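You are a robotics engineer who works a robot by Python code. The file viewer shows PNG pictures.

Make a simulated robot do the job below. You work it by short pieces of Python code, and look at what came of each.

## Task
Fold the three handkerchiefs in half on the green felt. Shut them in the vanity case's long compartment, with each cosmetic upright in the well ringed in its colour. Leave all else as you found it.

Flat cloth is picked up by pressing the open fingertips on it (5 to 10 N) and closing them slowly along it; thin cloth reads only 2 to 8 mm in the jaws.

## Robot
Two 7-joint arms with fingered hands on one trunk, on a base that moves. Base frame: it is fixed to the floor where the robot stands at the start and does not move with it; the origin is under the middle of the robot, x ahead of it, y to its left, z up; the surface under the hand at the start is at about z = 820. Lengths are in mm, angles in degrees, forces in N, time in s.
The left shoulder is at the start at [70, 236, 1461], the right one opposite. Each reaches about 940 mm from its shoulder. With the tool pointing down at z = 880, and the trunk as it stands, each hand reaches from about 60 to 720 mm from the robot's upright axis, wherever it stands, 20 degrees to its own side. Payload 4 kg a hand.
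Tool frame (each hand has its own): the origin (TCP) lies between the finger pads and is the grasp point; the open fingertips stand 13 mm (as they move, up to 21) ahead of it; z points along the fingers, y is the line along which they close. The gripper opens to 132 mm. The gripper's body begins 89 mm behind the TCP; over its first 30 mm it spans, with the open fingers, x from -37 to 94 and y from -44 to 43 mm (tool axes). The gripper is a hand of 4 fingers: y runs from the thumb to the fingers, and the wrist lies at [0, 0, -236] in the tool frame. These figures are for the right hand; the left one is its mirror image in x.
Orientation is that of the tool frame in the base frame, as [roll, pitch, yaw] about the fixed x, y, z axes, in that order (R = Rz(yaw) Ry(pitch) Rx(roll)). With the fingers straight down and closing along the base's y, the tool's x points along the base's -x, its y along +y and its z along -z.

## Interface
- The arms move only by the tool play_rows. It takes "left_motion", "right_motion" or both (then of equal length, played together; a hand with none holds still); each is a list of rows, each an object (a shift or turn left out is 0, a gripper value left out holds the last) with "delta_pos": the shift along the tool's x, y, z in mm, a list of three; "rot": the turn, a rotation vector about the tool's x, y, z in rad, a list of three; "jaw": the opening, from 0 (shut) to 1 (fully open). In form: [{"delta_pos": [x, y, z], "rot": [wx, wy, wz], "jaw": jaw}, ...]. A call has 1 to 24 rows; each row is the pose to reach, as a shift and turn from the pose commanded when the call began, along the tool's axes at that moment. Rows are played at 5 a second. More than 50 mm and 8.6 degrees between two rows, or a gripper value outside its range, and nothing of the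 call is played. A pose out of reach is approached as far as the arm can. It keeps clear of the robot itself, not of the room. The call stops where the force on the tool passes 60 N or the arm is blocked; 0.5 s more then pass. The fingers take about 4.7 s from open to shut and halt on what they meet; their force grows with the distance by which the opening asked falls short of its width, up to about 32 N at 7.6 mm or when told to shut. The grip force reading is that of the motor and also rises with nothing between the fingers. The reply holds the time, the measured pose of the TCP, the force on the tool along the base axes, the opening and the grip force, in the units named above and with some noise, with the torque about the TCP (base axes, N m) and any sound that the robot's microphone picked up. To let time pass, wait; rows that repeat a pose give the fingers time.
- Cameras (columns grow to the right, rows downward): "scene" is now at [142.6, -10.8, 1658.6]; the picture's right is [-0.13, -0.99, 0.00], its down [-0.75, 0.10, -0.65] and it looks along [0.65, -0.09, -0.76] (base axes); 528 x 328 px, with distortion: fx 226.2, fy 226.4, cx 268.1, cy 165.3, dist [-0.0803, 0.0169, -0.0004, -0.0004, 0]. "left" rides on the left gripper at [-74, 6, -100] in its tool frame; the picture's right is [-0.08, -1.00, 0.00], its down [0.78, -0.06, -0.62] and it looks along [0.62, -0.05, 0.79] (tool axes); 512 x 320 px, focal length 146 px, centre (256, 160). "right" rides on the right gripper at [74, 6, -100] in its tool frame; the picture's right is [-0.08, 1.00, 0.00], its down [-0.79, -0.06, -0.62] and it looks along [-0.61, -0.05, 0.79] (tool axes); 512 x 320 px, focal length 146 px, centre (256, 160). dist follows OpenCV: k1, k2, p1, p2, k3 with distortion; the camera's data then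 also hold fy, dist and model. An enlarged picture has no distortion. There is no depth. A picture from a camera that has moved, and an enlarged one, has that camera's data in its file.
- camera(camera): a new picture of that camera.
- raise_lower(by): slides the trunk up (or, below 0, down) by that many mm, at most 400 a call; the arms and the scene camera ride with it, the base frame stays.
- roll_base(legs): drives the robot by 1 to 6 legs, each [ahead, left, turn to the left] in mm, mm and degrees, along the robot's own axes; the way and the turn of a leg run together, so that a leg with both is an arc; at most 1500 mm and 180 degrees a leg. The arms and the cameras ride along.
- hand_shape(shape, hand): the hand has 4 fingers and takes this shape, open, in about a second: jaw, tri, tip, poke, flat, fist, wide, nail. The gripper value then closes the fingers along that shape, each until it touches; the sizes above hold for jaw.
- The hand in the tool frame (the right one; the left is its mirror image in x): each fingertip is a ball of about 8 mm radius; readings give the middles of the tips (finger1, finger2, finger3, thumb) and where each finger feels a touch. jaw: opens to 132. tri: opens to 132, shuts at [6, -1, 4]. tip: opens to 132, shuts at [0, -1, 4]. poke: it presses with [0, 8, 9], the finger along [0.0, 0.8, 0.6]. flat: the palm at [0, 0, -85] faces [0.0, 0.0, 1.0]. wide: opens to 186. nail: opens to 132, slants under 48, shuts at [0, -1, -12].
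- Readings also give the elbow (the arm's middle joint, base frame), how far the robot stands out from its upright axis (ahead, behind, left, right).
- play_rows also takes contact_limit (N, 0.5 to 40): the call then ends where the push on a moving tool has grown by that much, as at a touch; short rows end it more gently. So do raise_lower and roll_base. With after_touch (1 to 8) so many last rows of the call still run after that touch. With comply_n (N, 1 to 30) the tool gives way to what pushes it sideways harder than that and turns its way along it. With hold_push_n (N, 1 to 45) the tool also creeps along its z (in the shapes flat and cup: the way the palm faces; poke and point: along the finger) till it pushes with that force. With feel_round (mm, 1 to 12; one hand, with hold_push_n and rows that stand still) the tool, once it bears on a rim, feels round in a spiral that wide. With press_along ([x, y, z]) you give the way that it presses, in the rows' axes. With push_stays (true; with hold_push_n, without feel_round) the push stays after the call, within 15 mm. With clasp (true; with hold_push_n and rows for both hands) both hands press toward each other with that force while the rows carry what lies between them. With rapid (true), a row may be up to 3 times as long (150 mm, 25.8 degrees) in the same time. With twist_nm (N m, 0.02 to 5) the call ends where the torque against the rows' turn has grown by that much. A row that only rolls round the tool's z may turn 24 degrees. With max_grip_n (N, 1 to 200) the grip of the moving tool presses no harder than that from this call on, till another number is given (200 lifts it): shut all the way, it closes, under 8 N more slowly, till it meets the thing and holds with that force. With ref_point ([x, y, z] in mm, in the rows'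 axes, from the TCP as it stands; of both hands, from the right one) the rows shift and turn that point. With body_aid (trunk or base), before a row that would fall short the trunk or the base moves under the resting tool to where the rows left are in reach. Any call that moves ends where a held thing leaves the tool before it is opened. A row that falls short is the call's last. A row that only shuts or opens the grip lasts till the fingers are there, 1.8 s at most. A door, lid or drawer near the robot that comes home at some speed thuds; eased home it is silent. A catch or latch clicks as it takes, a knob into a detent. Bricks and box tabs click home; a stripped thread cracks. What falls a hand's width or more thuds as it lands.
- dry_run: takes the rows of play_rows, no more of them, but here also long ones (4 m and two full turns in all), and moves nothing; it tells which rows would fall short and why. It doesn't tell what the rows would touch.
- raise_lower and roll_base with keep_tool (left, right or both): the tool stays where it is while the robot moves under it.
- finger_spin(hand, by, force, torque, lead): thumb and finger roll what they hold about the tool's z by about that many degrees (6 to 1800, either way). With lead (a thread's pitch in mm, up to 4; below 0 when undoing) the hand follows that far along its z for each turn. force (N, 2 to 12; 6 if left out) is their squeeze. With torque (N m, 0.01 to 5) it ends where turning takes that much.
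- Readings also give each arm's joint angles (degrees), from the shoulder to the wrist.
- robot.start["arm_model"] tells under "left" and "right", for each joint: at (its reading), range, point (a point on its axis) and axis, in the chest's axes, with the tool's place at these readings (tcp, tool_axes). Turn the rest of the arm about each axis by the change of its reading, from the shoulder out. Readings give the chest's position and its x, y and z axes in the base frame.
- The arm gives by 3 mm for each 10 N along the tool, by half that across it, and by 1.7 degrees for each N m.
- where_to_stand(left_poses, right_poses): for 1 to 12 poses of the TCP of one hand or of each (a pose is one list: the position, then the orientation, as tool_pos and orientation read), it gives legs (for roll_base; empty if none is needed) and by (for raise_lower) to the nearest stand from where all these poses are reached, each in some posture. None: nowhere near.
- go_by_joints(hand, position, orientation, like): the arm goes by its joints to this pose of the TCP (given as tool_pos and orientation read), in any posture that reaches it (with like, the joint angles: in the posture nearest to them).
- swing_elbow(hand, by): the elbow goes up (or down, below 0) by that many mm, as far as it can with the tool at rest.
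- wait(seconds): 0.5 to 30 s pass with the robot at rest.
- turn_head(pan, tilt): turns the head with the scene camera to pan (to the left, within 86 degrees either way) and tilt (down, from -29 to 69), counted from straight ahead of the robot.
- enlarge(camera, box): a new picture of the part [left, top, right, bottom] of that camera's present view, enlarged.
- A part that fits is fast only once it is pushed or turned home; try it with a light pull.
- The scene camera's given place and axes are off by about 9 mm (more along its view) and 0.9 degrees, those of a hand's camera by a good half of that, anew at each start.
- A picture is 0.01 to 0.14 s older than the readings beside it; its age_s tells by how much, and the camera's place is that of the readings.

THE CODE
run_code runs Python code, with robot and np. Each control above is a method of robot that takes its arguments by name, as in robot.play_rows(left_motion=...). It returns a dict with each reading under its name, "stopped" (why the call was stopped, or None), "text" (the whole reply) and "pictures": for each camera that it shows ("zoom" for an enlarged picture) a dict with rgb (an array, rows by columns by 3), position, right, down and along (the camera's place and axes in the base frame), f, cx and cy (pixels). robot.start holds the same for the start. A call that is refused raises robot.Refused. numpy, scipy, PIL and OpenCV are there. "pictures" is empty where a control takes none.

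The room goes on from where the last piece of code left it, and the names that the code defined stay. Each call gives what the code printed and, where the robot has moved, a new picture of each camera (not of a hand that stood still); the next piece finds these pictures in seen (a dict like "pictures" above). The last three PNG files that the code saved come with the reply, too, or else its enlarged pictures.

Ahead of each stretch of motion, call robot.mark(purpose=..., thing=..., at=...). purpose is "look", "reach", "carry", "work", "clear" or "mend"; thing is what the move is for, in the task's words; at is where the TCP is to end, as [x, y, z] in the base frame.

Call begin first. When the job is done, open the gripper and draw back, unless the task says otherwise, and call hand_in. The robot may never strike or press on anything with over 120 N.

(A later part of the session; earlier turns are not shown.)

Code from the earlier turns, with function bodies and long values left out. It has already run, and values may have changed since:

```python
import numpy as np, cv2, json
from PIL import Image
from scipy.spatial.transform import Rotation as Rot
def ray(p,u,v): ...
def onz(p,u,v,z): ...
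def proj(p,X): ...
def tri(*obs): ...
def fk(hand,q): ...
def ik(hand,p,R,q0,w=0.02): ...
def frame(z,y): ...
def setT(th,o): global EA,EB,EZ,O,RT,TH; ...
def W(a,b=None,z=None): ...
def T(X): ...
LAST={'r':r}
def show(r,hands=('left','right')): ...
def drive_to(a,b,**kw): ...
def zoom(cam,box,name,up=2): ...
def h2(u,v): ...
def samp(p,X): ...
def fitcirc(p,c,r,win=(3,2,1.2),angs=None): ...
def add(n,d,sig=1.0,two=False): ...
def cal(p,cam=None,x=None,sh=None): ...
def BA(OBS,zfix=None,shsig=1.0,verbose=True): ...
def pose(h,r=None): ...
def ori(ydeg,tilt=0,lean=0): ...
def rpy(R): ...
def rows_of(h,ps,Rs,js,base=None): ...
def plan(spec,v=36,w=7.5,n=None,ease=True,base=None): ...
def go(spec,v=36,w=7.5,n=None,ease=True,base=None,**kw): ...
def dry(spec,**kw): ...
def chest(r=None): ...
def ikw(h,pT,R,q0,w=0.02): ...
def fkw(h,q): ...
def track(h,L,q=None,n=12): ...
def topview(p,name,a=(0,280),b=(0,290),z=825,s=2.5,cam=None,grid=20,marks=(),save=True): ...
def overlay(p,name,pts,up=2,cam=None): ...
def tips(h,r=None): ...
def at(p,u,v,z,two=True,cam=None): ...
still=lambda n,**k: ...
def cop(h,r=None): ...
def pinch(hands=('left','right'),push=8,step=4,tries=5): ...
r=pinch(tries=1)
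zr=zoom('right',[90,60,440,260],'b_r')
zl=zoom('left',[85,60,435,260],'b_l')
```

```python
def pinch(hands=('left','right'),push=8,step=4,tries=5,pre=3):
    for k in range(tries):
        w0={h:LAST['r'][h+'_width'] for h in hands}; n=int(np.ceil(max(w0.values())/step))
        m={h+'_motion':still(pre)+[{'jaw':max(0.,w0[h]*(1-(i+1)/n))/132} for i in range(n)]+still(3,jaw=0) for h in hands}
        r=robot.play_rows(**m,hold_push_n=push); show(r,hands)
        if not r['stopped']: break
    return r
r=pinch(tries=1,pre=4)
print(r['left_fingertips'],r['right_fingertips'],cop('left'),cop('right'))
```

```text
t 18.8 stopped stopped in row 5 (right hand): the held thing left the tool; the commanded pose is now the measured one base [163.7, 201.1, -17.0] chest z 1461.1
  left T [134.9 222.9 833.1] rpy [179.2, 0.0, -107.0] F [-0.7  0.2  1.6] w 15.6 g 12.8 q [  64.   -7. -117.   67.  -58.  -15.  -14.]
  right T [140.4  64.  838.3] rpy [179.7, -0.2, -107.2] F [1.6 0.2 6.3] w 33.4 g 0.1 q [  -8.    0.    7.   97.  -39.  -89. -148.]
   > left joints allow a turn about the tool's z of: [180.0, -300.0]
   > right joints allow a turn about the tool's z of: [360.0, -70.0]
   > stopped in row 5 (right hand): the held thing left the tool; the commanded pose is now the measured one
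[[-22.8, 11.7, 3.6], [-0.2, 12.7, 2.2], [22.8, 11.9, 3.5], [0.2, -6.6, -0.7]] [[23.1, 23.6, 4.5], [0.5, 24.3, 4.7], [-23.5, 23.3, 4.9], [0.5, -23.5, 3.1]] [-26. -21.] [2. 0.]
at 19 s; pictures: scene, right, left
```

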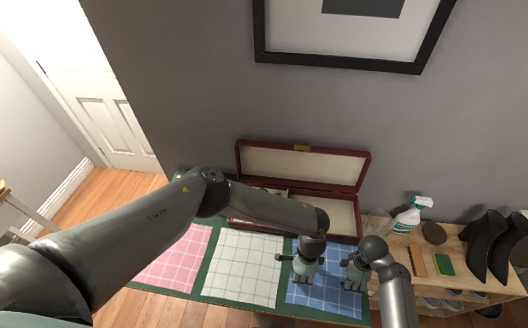

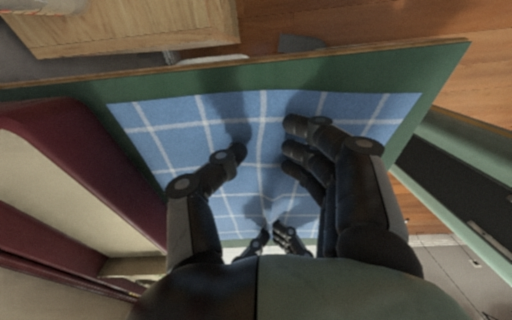

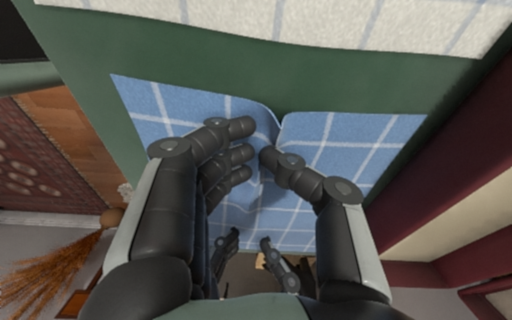

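```python
r=pinch(hands=('right',),tries=3,pre=2)
show(r); print(r['left_fingertips'],r['right_fingertips'])
zr=zoom('right',[90,60,440,260],'b_r'); zl=zoom('left',[85,60,435,260],'b_l')
```

```text
t 21.6 stopped stopped in row 4 (right hand): the held thing left the tool; the commanded pose is now the measured one base [163.7, 201.1, -17.0] chest z 1461.1
  right T [141.4  64.2 838.5] rpy [179.7, -0.2, -107.2] F [ 2.1 -0.2  6.6] w 27.7 g 0.1 q [  -8.   -0.    7.   97.  -39.  -89. -148.]
   > right joints allow a turn about the tool's z of: [360.0, -70.0]
   > stopped in row 4 (right hand): the held thing left the tool; the commanded pose is now the measured one
t 26.0 stopped None base [163.6, 201.1, -17.0] chest z 1461.1
  right T [141.4  63.4 837.8] rpy [179.7, -0.3, -107.1] F [ 1.4 -0.9  8.8] w 0.4 g 32.3 q [  -7.    0.    7.   96.  -39.  -89. -148.]
   > right joints allow a turn about the tool's z of: [360.0, -70.0]
t 26.0 stopped None base [163.6, 201.1, -17.0] chest z 1461.1
  left T [135.3 222.  834.8] rpy [179.2, 0.0, -107.0] F [ 0.1 -0.3  1.8] w 9.9 g 0.9 q [  64.   -7. -117.   67.  -59.  -15.  -14.]
  right T [141.4  63.4 837.8] rpy [179.7, -0.3, -107.1] F [ 1.4 -0.9  8.8] w 0.4 g 32.3 q [  -7.    0.    7.   96.  -39.  -89. -148.]
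   > right joints allow a turn about the tool's z of: [360.0, -70.0]
[[-23.2, 11.7, 5.1], [-0.3, 12.3, 5.2], [22.9, 11.5, 5.4], [0.5, -12.7, 3.3]] [[22.7, -6.2, -2.6], [-0.3, 13.4, 5.6], [-22.9, -2.7, 0.0], [-0.1, 4.1, -3.9]]
at 26 s; pictures: scene, right, left, b_r.png, b_l.png
```

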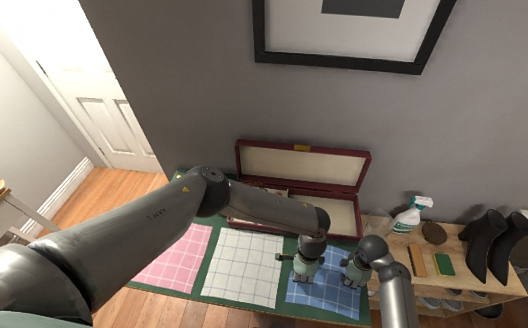

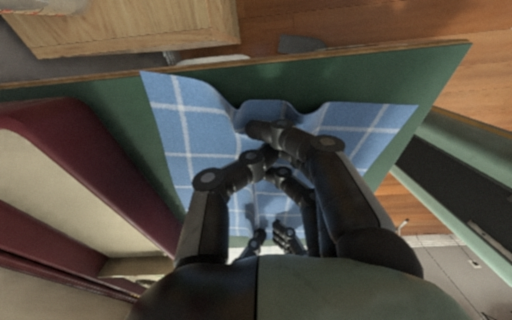

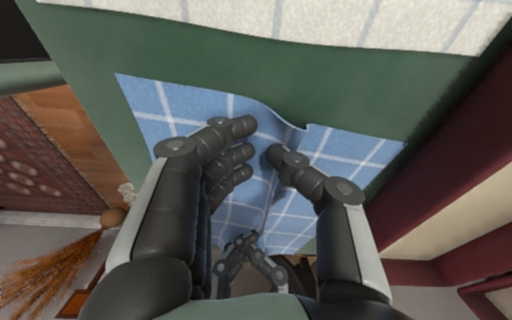

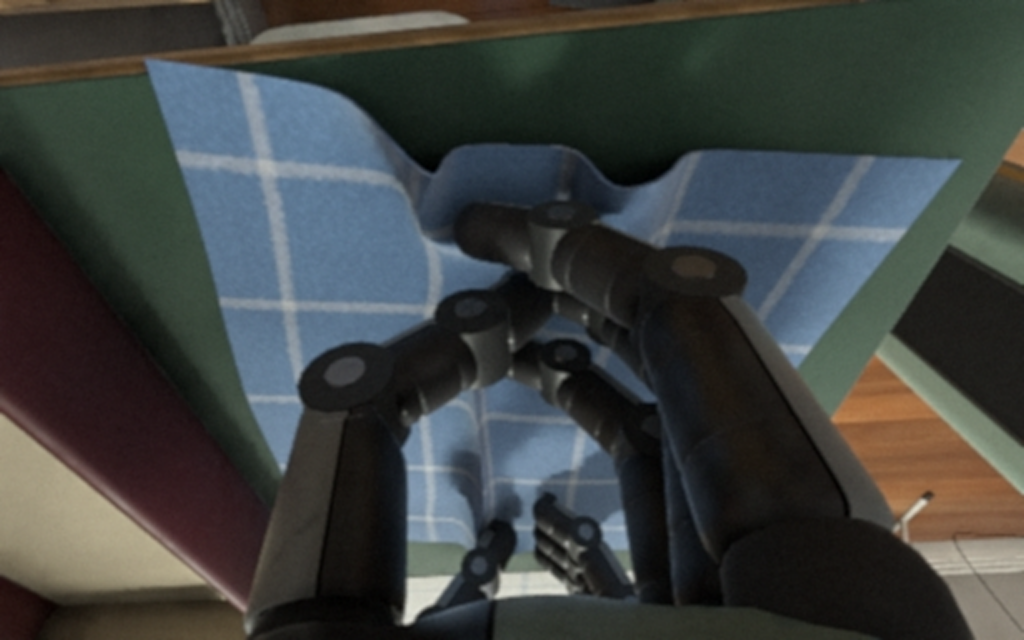

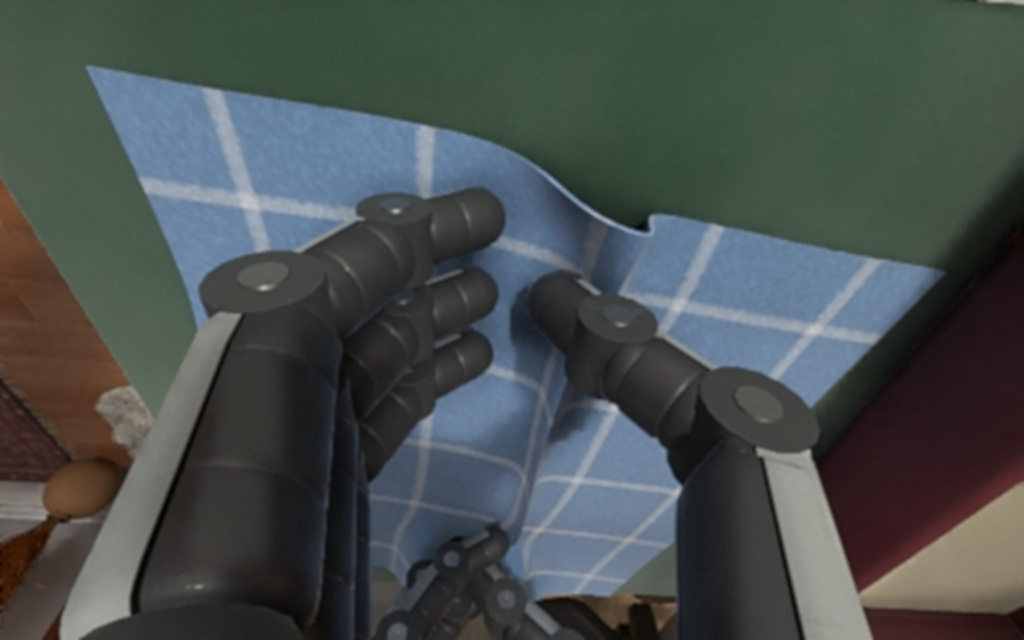

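```python
zoom('right',[215,95,335,195],'c_r'); zoom('left',[210,95,330,195],'c_l'); zoom('scene',[275,235,375,328],'c_s')
```

```text
at 26 s; pictures: c_r.png, c_l.png, c_s.png
```

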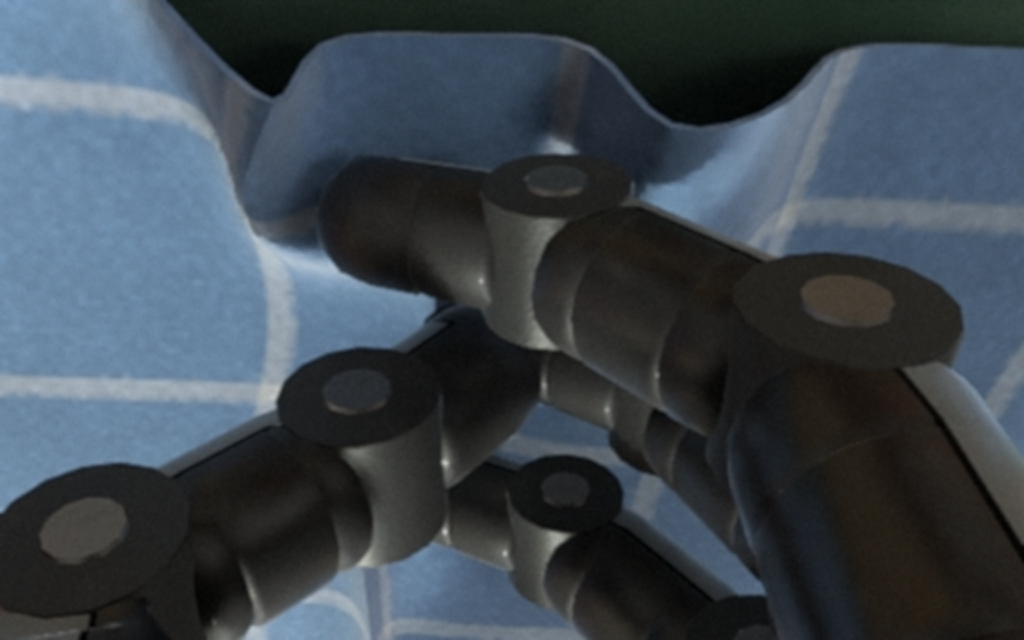

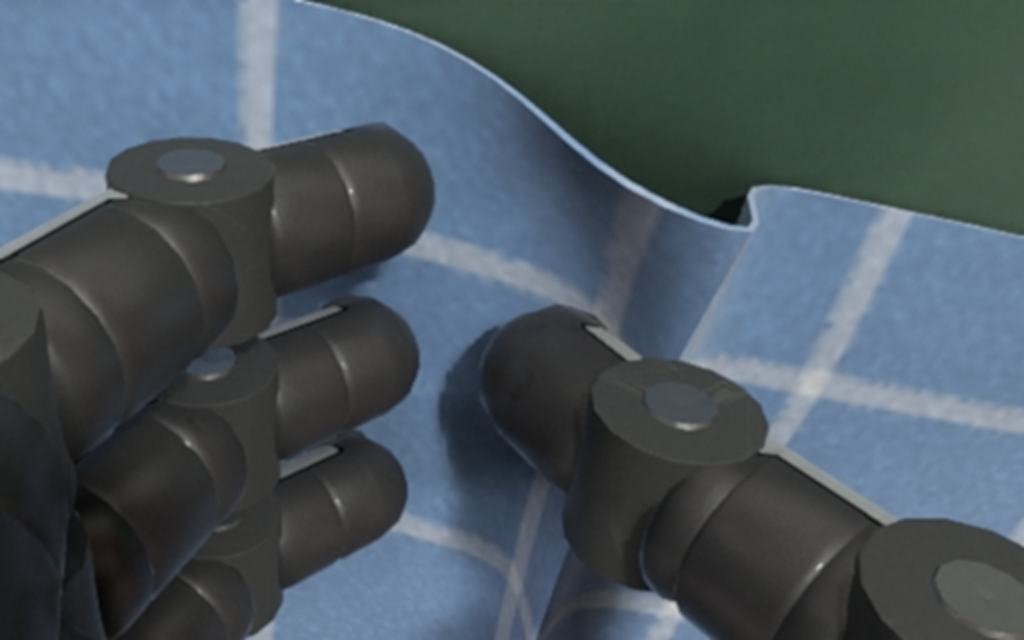

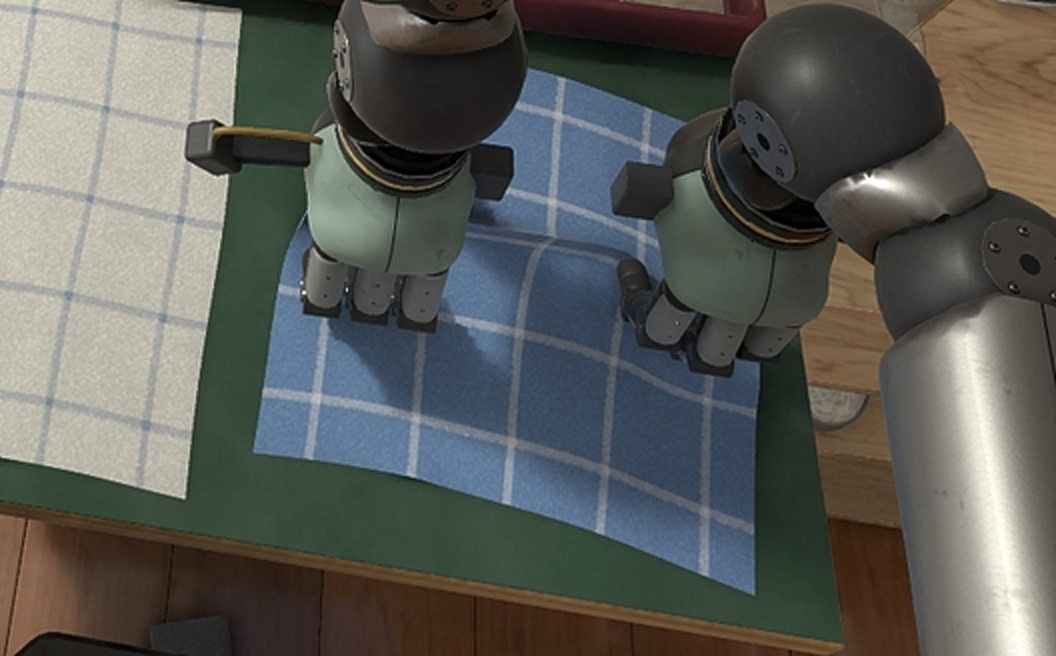

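```python
robot.mark(purpose='mend',thing='blue handkerchief',at=W(141,64,865).tolist())
r=go({'left':[([138,223,865],ori(180),50)],'right':[([141,63.5,865],ori(180))]},v=8)
print(r['left_fingertips'],r['right_fingertips'])
zr=zoom('right',[90,60,440,260],'b_r'); zoom('scene',[275,235,375,328],'c_s')
```

```text
t 27.3 stopped stopped in row 5 (right hand): the held thing left the tool; the commanded pose is now the measured one base [163.6, 201.2, -17.0] chest z 1461.0
  left T [137.5 223.4 855.7] rpy [179.7, 0.1, -107.0] F [0.2 0.2 0. ] w 29.9 g 0.0 q [  66.   -6. -116.   72.  -61.  -16.  -11.]
  right T [139.1  64.5 852.7] rpy [-180.0, -0.1, -107.2] F [-0.5 -0.1 -0.1] w 0.0 g 32.2 q [  -8.   -2.    9.  100.  -41.  -92. -149.]
   > left joints allow a turn about the tool's z of: [180.0, -240.0]
   > right joints allow a turn about the tool's z of: [360.0, -60.0]
   > stopped in row 5 (right hand): the held thing left the tool; the commanded pose is now the measured one
[[-23.2, 22.3, 4.8], [0.6, 22.0, 5.0], [22.5, 22.2, 4.2], [0.0, -23.0, 2.8]] [[23.1, -8.6, -1.8], [-0.7, 15.4, 6.9], [-22.5, -10.5, -2.4], [-0.7, 6.0, -3.1]]
at 28 s; pictures: scene, right, left, b_r.png, c_s.png
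```

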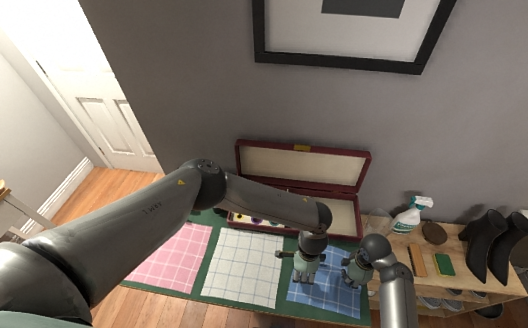

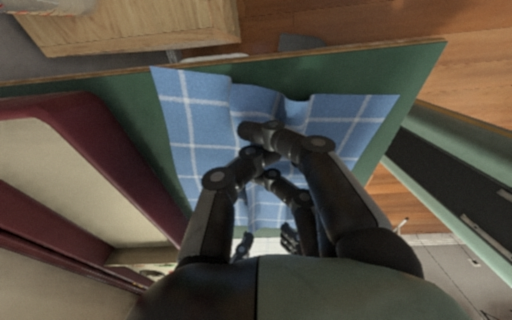

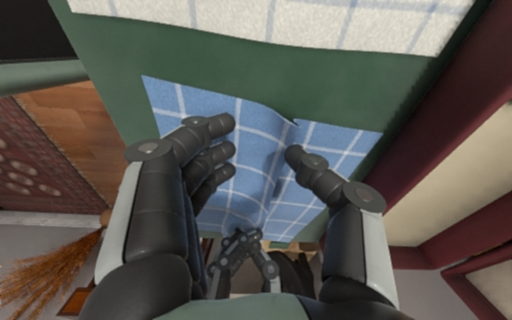

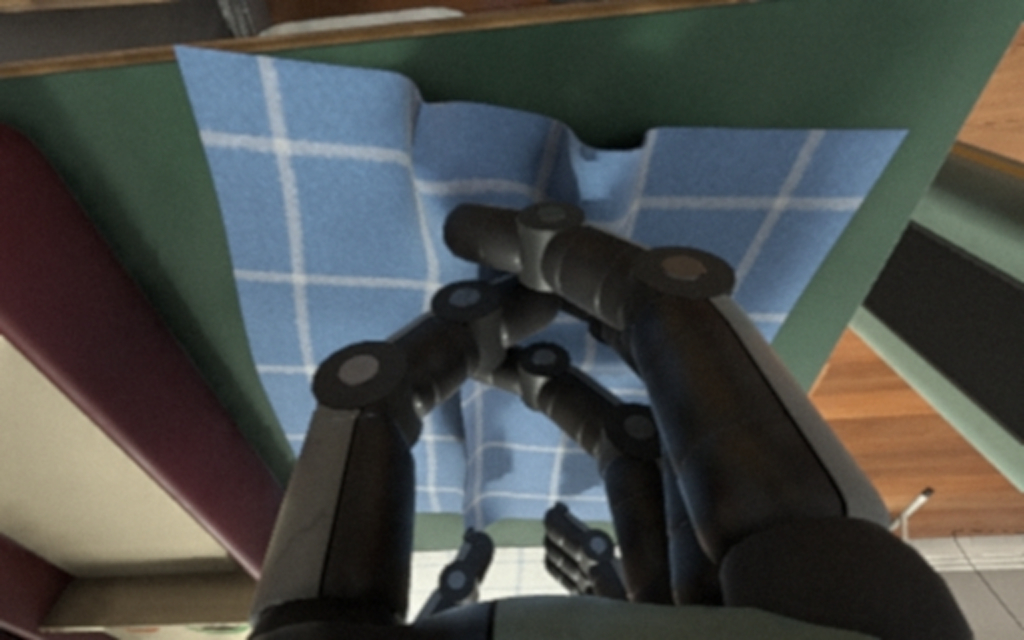

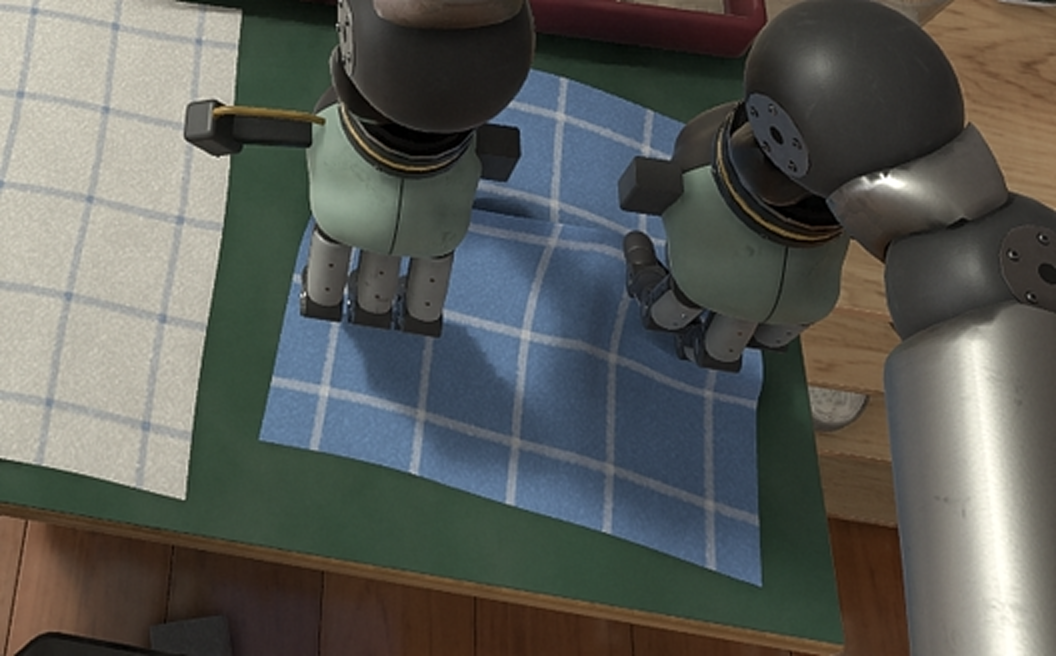

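```python
robot.mark(purpose='mend',thing='blue handkerchief',at=W(141,64,890).tolist())
r=go({'left':[([145,223,890],ori(180),56)],'right':[([141,63.5,890],ori(180),45)]},v=12)
r=robot.hand_shape(shape='tip',hand='right'); r=robot.hand_shape(shape='tip',hand='left'); show(r)
print(r['left_fingertips'],r['right_fingertips'])
zr=zoom('right',[110,50,420,235],'b_r'); zl=zoom('left',[110,50,420,235],'b_l'); zs=zoom('scene',[275,235,375,328],'c_s')
```

```text
t 30.6 stopped None base [163.6, 201.2, -17.0] chest z 1461.1
  left T [144.6 222.8 889.7] rpy [179.6, 0.2, -107.0] F [ 0.2  0.1 -0.2] w 55.0 g 0.0 q [  69.   -5. -113.   76.  -65.  -15.   -9.]
  right T [140.5  62.7 889.4] rpy [179.9, -0.1, -107.2] F [-0.2  0.2  0. ] w 44.2 g 0.1 q [  -7.   -8.   14.  106.  -42.  -99. -153.]
   > left joints allow a turn about the tool's z of: [190.0, -200.0]
   > right joints allow a turn about the tool's z of: [360.0, -20.0]
t 32.4 stopped None base [163.6, 201.2, -17.0] chest z 1461.1
  left T [144.6 222.8 889.8] rpy [179.6, 0.2, -107.0] F [ 0.1  0.1 -0.3] w 130.7 g 0.1 q [  69.   -5. -113.   76.  -65.  -15.   -9.]
  right T [140.6  62.8 889.5] rpy [-180.0, -0.1, -107.2] F [ 0.1  0.1 -0.1] w 131.1 g 0.0 q [  -7.   -8.   14.  106.  -42.  -99. -153.]
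[[-23.1, 95.6, -6.8], [-0.1, 73.7, 5.9], [22.4, 96.0, -6.8], [0.0, -73.1, 4.2]] [[22.7, 102.4, -12.0], [0.5, 72.8, 4.4], [-22.4, 102.9, -11.7], [0.0, -76.2, 2.3]]
at 32 s; pictures: scene, right, left, b_r.png, b_l.png, c_s.png
```

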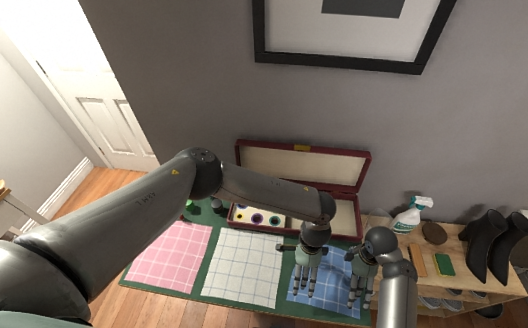

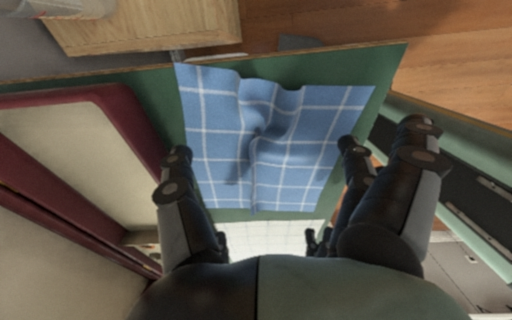

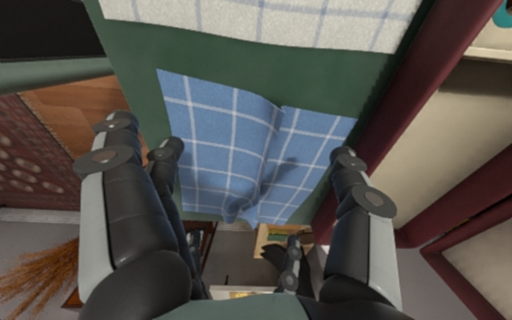

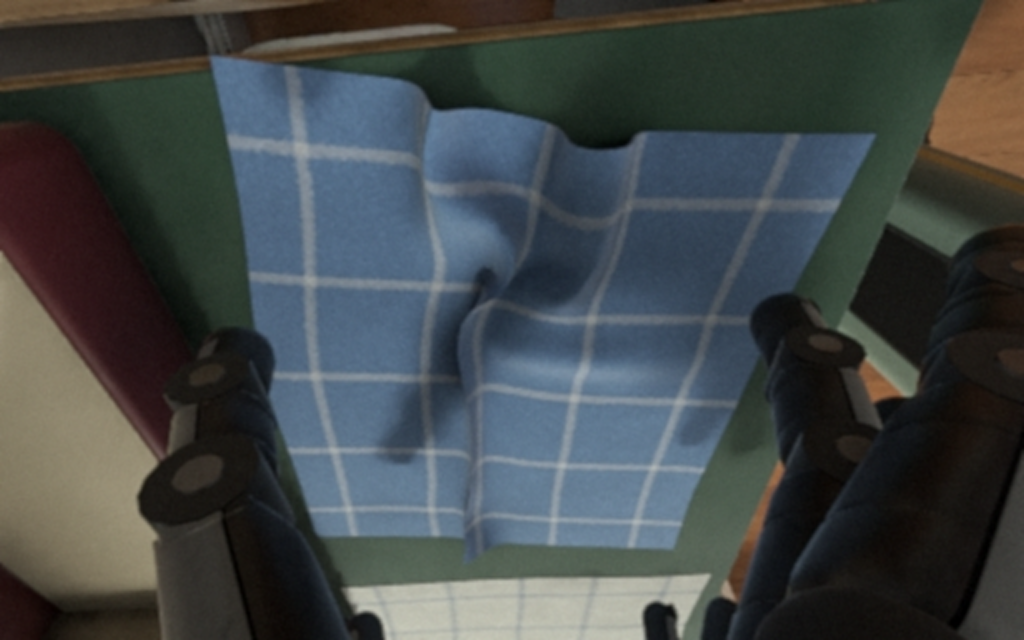

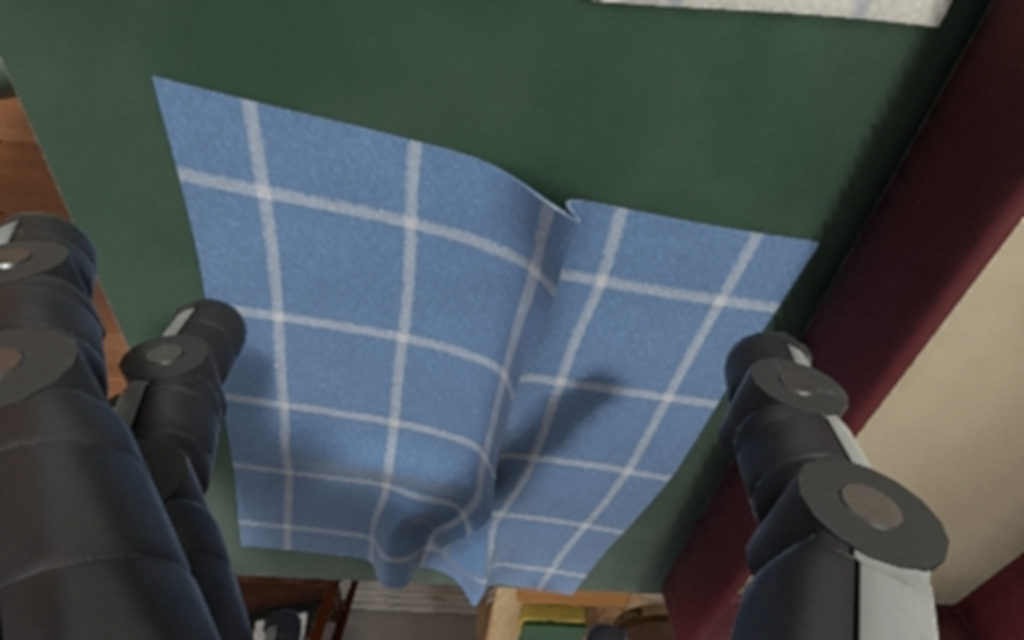

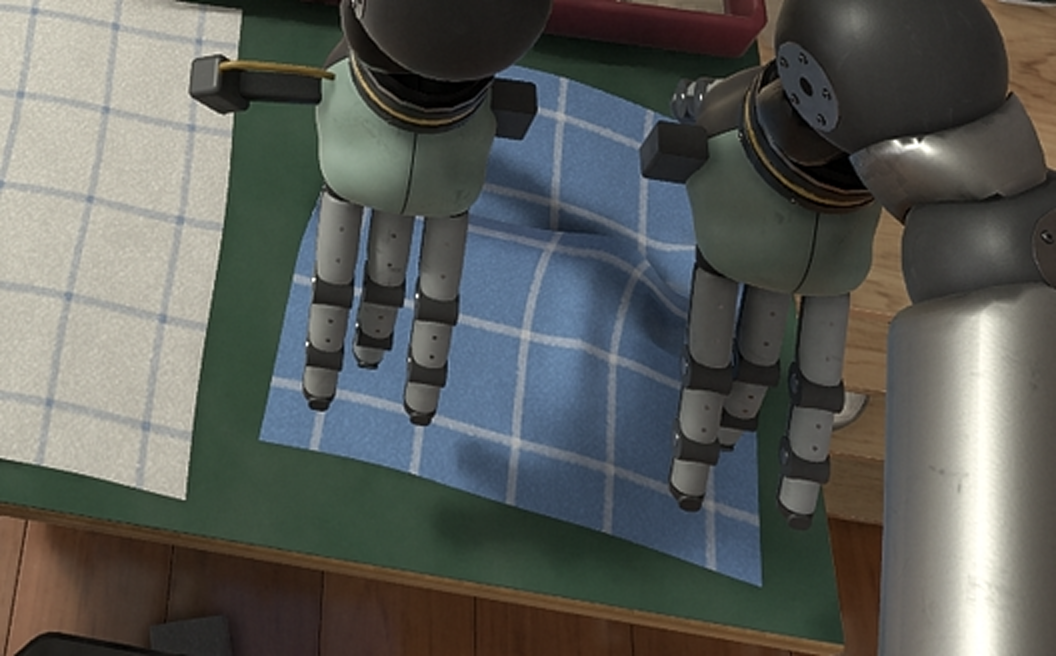

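```python
a=topview(zr,'x',a=(0,270),b=(-10,290),s=2.2,save=False); b=topview(zl,'x',a=(0,270),b=(-10,290),s=2.2,z=823.5,save=False)
Image.fromarray(a).save('tr.png'); Image.fromarray(b).save('tl.png')
```

```text
at 32 s; pictures: tr.png, tl.png
```

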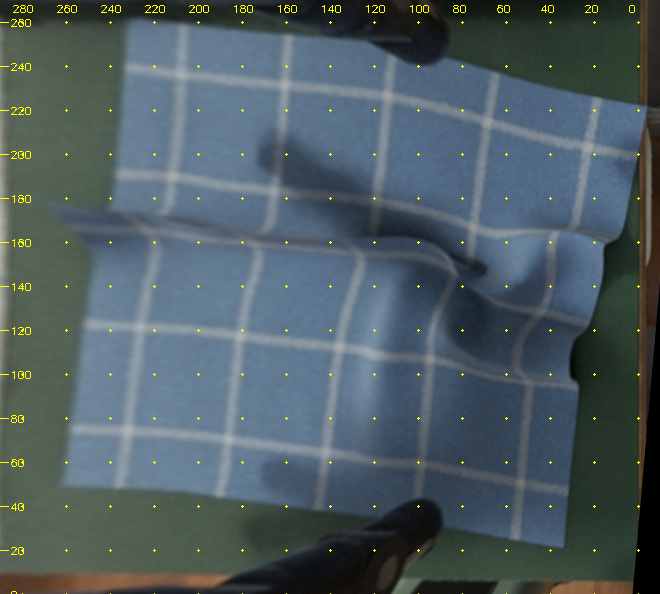

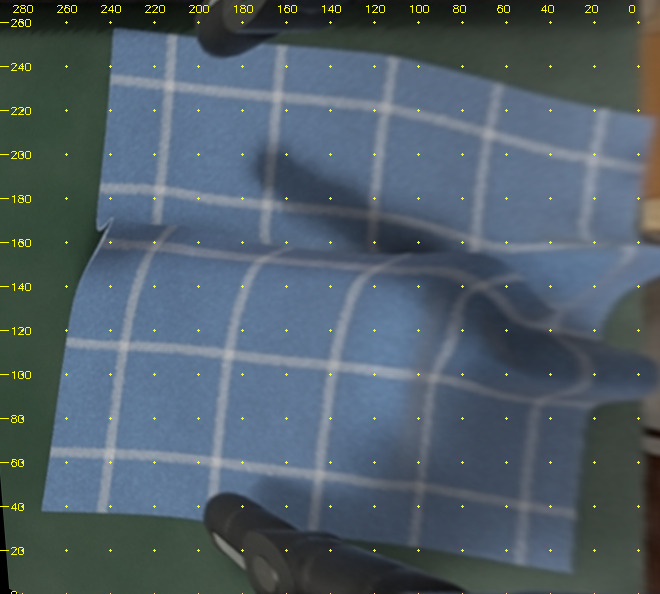

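```python
def rx(R,deg): return R@Rot.from_euler('x',deg,degrees=True).as_matrix()
RL=rx(ori(166),-.6); RR=rx(ori(162),-.05)
robot.mark(purpose='mend',thing='blue handkerchief',at=W(134,73,838).tolist())
r=go({'left':[([147.5,225.5,872],RL,53)],'right':[([134,73,872],RR,45)]},n=14)
print(r['left_fingertips'],r['right_fingertips'])
zr=zoom('right',[170,70,350,200],'b_r'); zl=zoom('left',[170,70,350,200],'b_l')
def foot(h,z):
    t=T(tips(h))[[1,3]]; t[:,2]=z; return list(W(t))
overlay(zr,'b_r',foot('right',825)+list(tips('right')[[1,3]])); overlay(zl,'b_l',foot('left',823)+list(tips('left')[[1,3]]))
```

```text
t 35.7 stopped None base [163.6, 201.2, -17.0] chest z 1461.1
  left T [148.3 225.2 872. ] rpy [179.8, 0.0, -121.1] F [-0.1  0.2 -0.1] w 52.4 g 0.1 q [  69.   -6. -117.   74.  -61.  -13.  -23.]
  right T [134.   73.2 872.2] rpy [179.8, 0.1, -124.8] F [-0.1  0.1 -0.3] w 44.7 g 8.8 q [ -10.   -4.    9.  104.  -35.  -95. -137.]
   > left joints allow a turn about the tool's z of: [170.0, -220.0]
   > right joints allow a turn about the tool's z of: [360.0, -60.0]
[[-22.4, 99.3, -8.8], [-0.2, 34.6, 4.5], [23.4, 103.6, -13.0], [-0.1, -36.2, 4.4]] [[23.1, 99.7, -10.6], [0.3, 28.9, 4.5], [-23.0, 99.5, -10.3], [0.2, -32.2, 4.4]]
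at 36 s; pictures: scene, right, left, b_r.png, b_l.png
```

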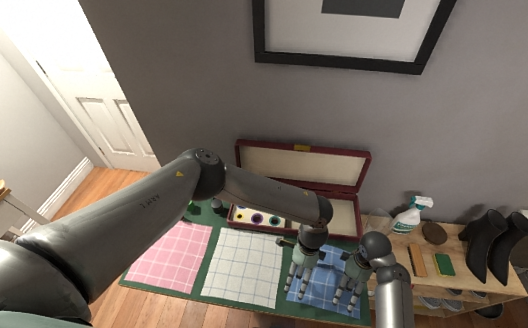

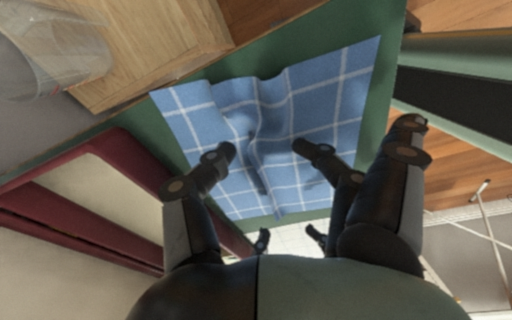

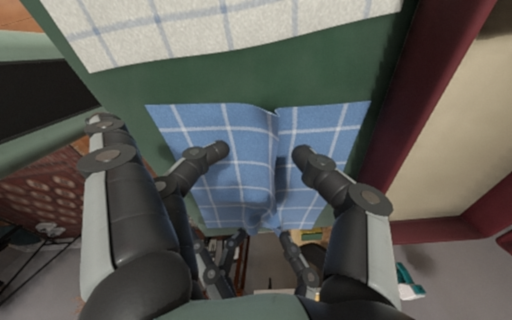

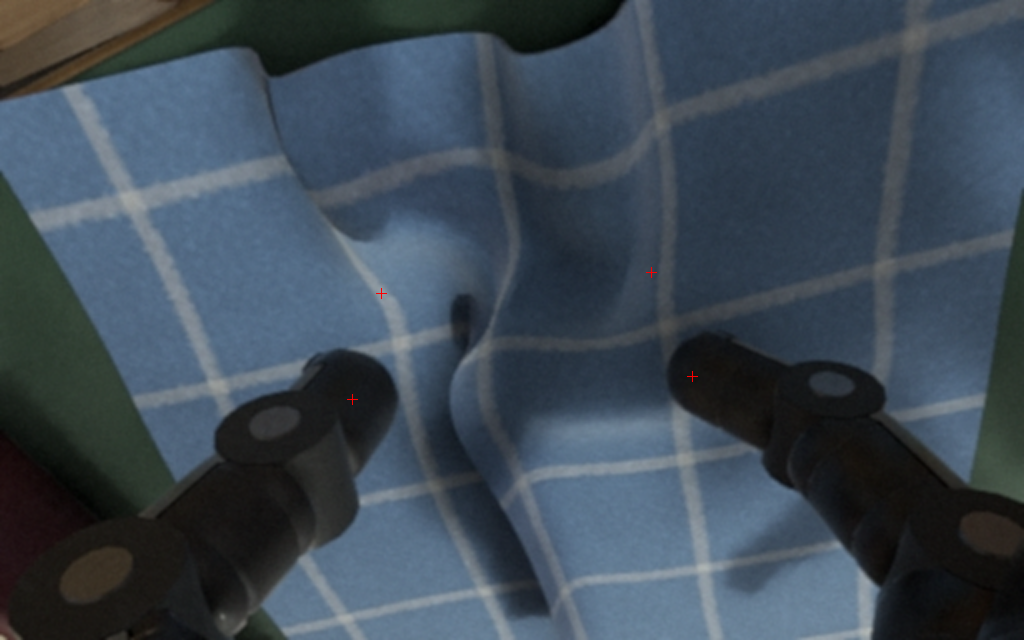

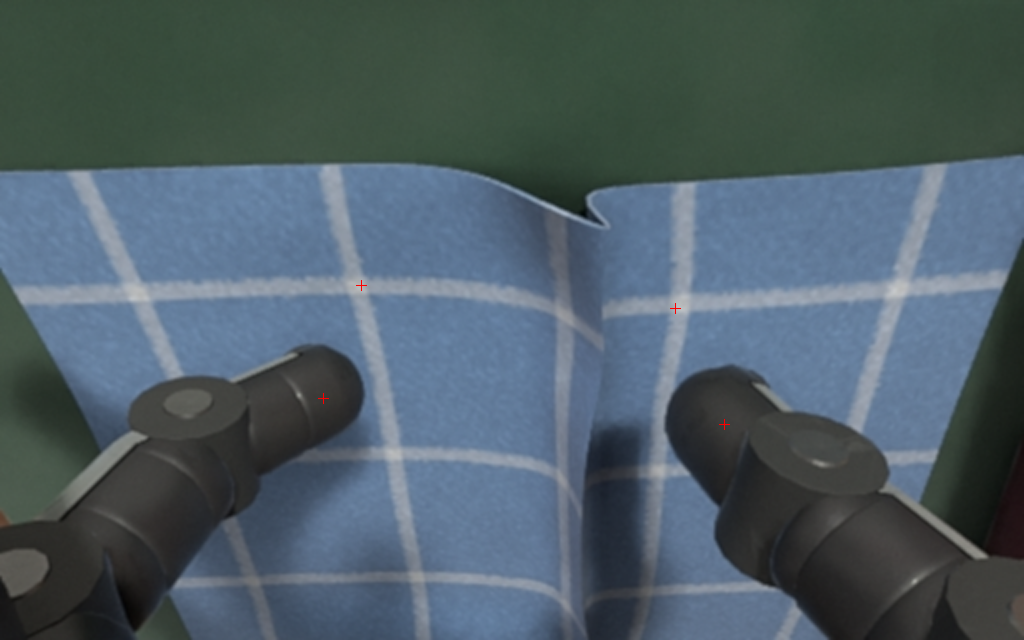

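```python
r=go({'left':[([146,225.5,838.5],RL)],'right':[([132.5,73,842],RR)]},v=14)
M0={h:(np.array(r[h+'_moment']),np.array(r[h+'_wrist_force'])) for h in ('left','right')}
def copy_(h,r=None):
    r=r or LAST['r']; R=pose(h,r)[1]; F=R.T@(np.array(r[h+'_wrist_force'])-M0[h][1]); M=R.T@(np.array(r[h+'_moment'])-M0[h][0])*1000
    return round(float((M[0]+13*F[1])/F[2]),1),round(float(-F[2]),1)
r=robot.play_rows(left_motion=still(5),right_motion=still(5),hold_push_n=10); show(r)
print(M0,copy_('left'),copy_('right'),r['left_fingertips'],r['right_fingertips'])
```

```text
t 37.2 stopped None base [163.6, 201.1, -17.0] chest z 1461.1
  left T [145.4 225.9 838.1] rpy [179.7, 0.0, -121.1] F [ 0.1  0.  -0.1] w 52.8 g 0.0 q [  66.   -7. -119.   68.  -57.  -13.  -26.]
  right T [132.4  72.7 841.8] rpy [-179.9, 0.3, -125.2] F [-0.2  0.3  0.2] w 44.0 g 0.0 q [ -10.   -1.    6.  100.  -34.  -89. -133.]
   > left joints allow a turn about the tool's z of: [160.0, -320.0]
   > right joints allow a turn about the tool's z of: [360.0, -80.0]
t 38.7 stopped None base [163.6, 201.2, -17.0] chest z 1461.3
  left T [145.3 226.2 834.2] rpy [179.6, 0.1, -121.2] F [-0.   2.4 10.7] w 53.7 g 0.2 q [  65.   -8. -120.   66.  -57.  -12.  -27.]
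  right T [132.4  72.7 838.4] rpy [-179.7, 0.2, -125.1] F [-1.3 -1.1 10.6] w 45.8 g 0.0 q [ -10.    0.    5.   98.  -34.  -88. -133.]
   > left_touch: [-, -, -, [2.7, -41.2, 14.0]]
   > left joints allow a turn about the tool's z of: [160.0, -310.0]
   > right joints allow a turn about the tool's z of: [360.0, -90.0]
{'left': (array([0.  , 0.02, 0.  ]), array([ 0.1,  0. , -0.1])), 'right': (array([-0.04,  0.  , -0.01]), array([-0.1,  0.3,  0.2]))} (11.2, 10.8) (4.7, 10.4) [[-23.1, 100.0, -8.7], [-0.3, 34.2, 5.2], [23.8, 100.6, -10.8], [-0.1, -36.2, 4.4]] [[23.2, 98.5, -8.3], [-0.5, 30.1, 4.9], [-23.0, 102.6, -12.3], [-0.9, -32.0, 3.3]]
at 39 s; pictures: scene, right, left
```

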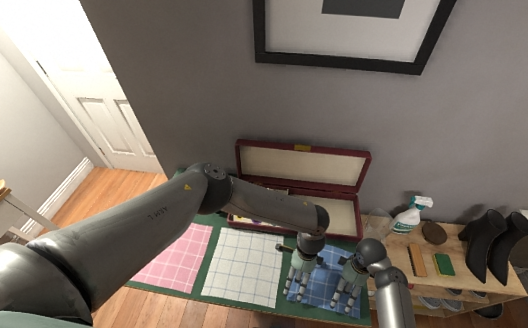

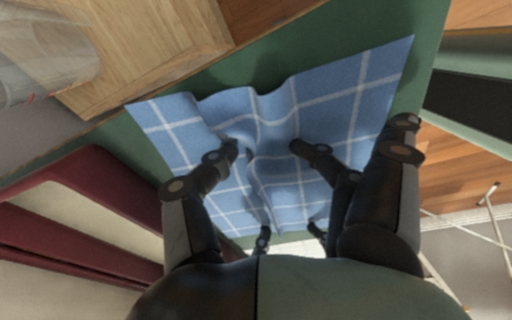

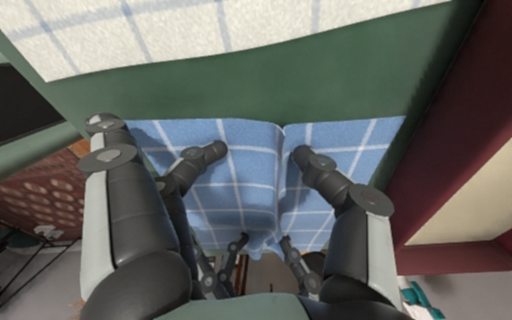

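```python
robot.mark(purpose='work',thing='blue handkerchief',at=W(132.5,73,838).tolist())
r=robot.play_rows(left_motion=still(10,jaw=0),right_motion=still(10,jaw=0),max_grip_n=7); show(r)
print(r['left_fingertips'],r['right_fingertips'])
zr=zoom('right',[170,70,350,200],'b_r'); zl=zoom('left',[170,70,350,200],'b_l')
```

```text
t 45.5 stopped None base [163.6, 201.1, -17.0] chest z 1461.1
  left T [144.9 225.4 833.5] rpy [179.0, -0.2, -121.3] F [-1.7  0.6  5.9] w 12.1 g 6.8 q [  65.   -8. -120.   66.  -57.  -12.  -28.]
  right T [134.   72.4 836.9] rpy [-179.6, 0.2, -125.3] F [ 1.1 -0.8  4.7] w 14.3 g 7.6 q [ -10.    0.    5.   98.  -34.  -88. -133.]
   > left joints allow a turn about the tool's z of: [160.0, -310.0]
   > right joints allow a turn about the tool's z of: [360.0, -90.0]
[[-23.2, 84.1, 1.9], [-0.5, 26.6, 4.2], [23.7, 77.8, 3.8], [0.2, 4.2, 1.2]] [[22.6, 77.1, 4.2], [-0.3, 8.8, 1.8], [-22.9, 78.1, 4.3], [0.4, -11.4, 0.9]]
at 46 s; pictures: scene, right, left, b_r.png, b_l.png
```

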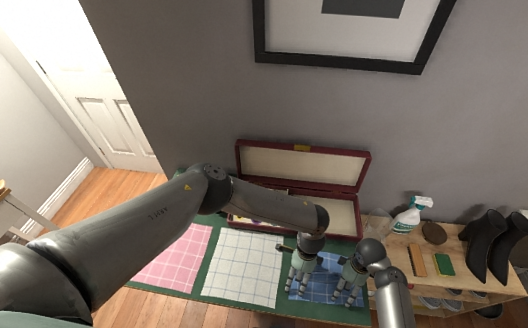

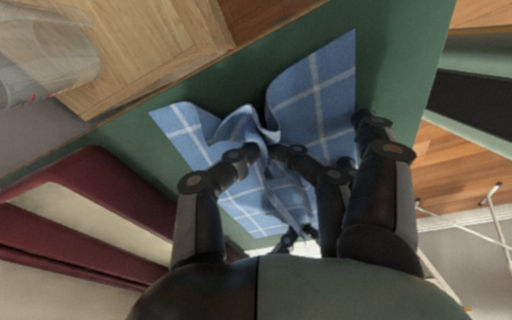

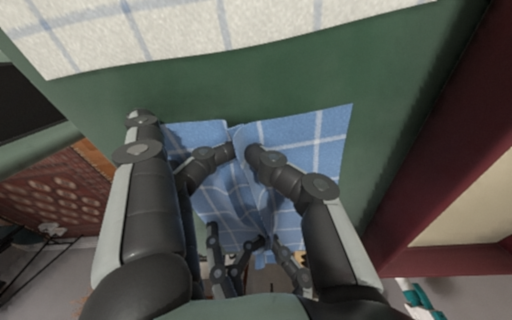

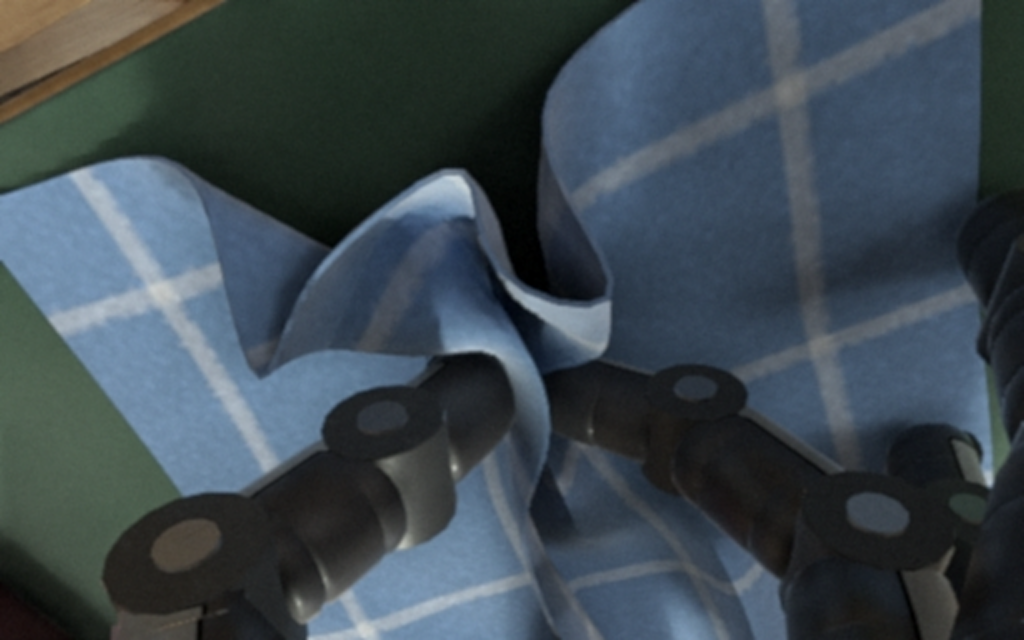

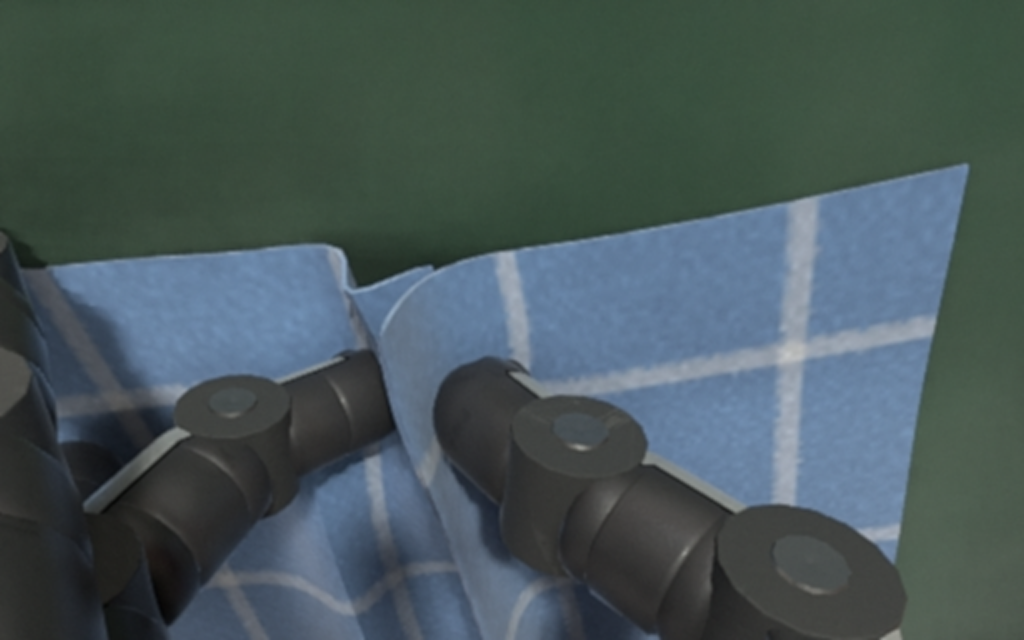

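```python
robot.mark(purpose='work',thing='blue handkerchief',at=W(185,73,935).tolist())
r=go({'left':[([146,226,860],RL),([200,229,935],ori(180))],'right':[([134,72.5,863],RR),([185,73,937],ori(180))]},v=12)
print(r['left_fingertips'],r['right_fingertips'])
zs=zoom('scene',[275,225,385,328],'c_s')
```

```text
t 48.4 stopped None base [163.6, 201.1, -17.0] chest z 1461.3
  left T [199.5 229.8 932.5] rpy [-179.7, 0.1, -106.9] F [-0.   0.1 -0.2] w 8.8 g 7.1 q [  74.   -3. -109.   74.  -68.  -11.  -12.]
  right T [184.2  73.7 934.5] rpy [179.5, 0.1, -107.3] F [-0.3  0.1 -0.3] w 6.4 g 7.3 q [   0.  -10.   14.  105.  -39. -107. -156.]
   > left joints allow a turn about the tool's z of: [180.0, -190.0]
   > right joints allow a turn about the tool's z of: [360.0, 0.0]
[[-23.2, 84.1, 1.9], [0.5, 22.6, 4.2], [23.7, 77.8, 3.8], [0.2, 4.2, 1.2]] [[22.6, 77.1, 4.2], [0.3, 8.2, 3.2], [-22.9, 78.1, 4.3], [0.3, -10.6, 2.7]]
at 48 s; pictures: scene, right, left, c_s.png
```

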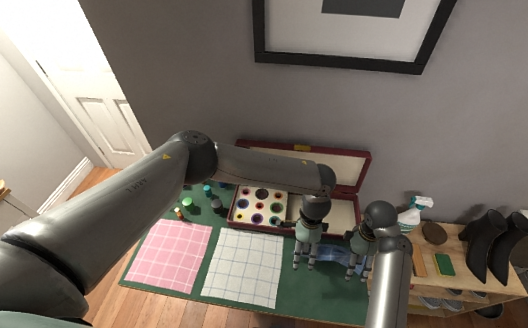

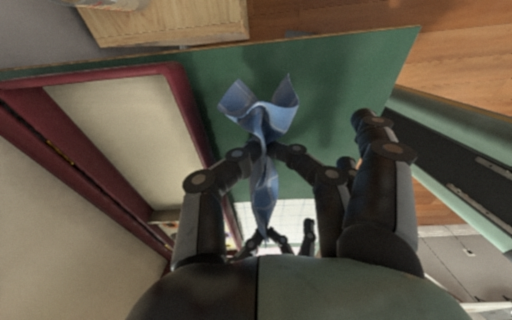

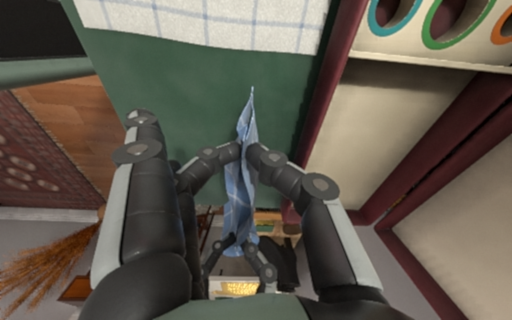

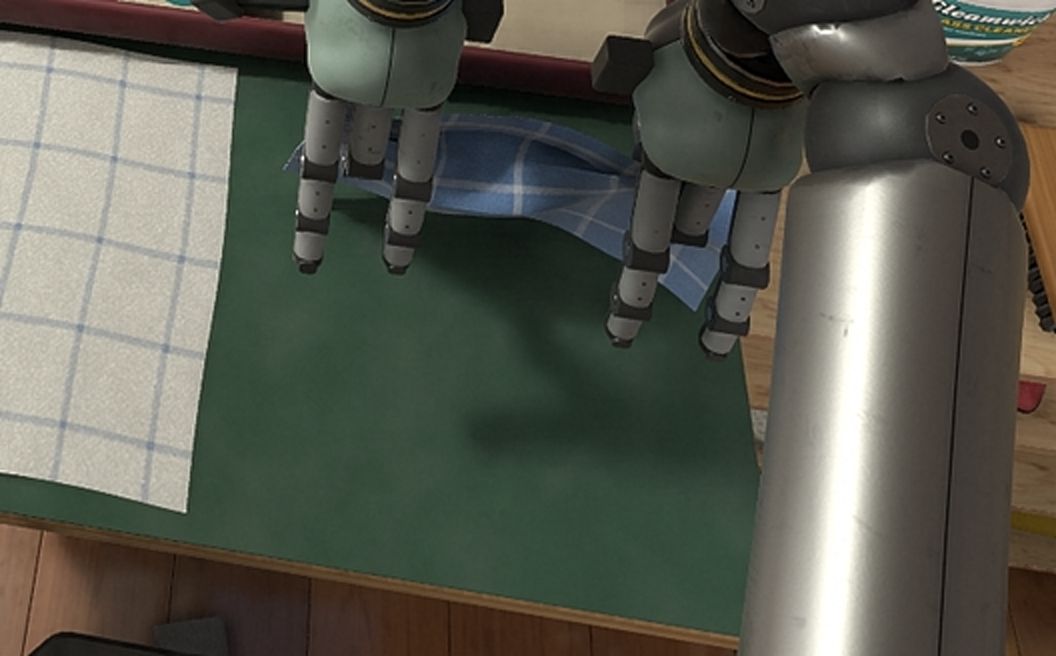

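```python
zr=zoom('right',[190,60,340,250],'b_r'); zl=zoom('left',[170,75,330,265],'b_l')
```

```text
at 49 s; pictures: b_r.png, b_l.png
```

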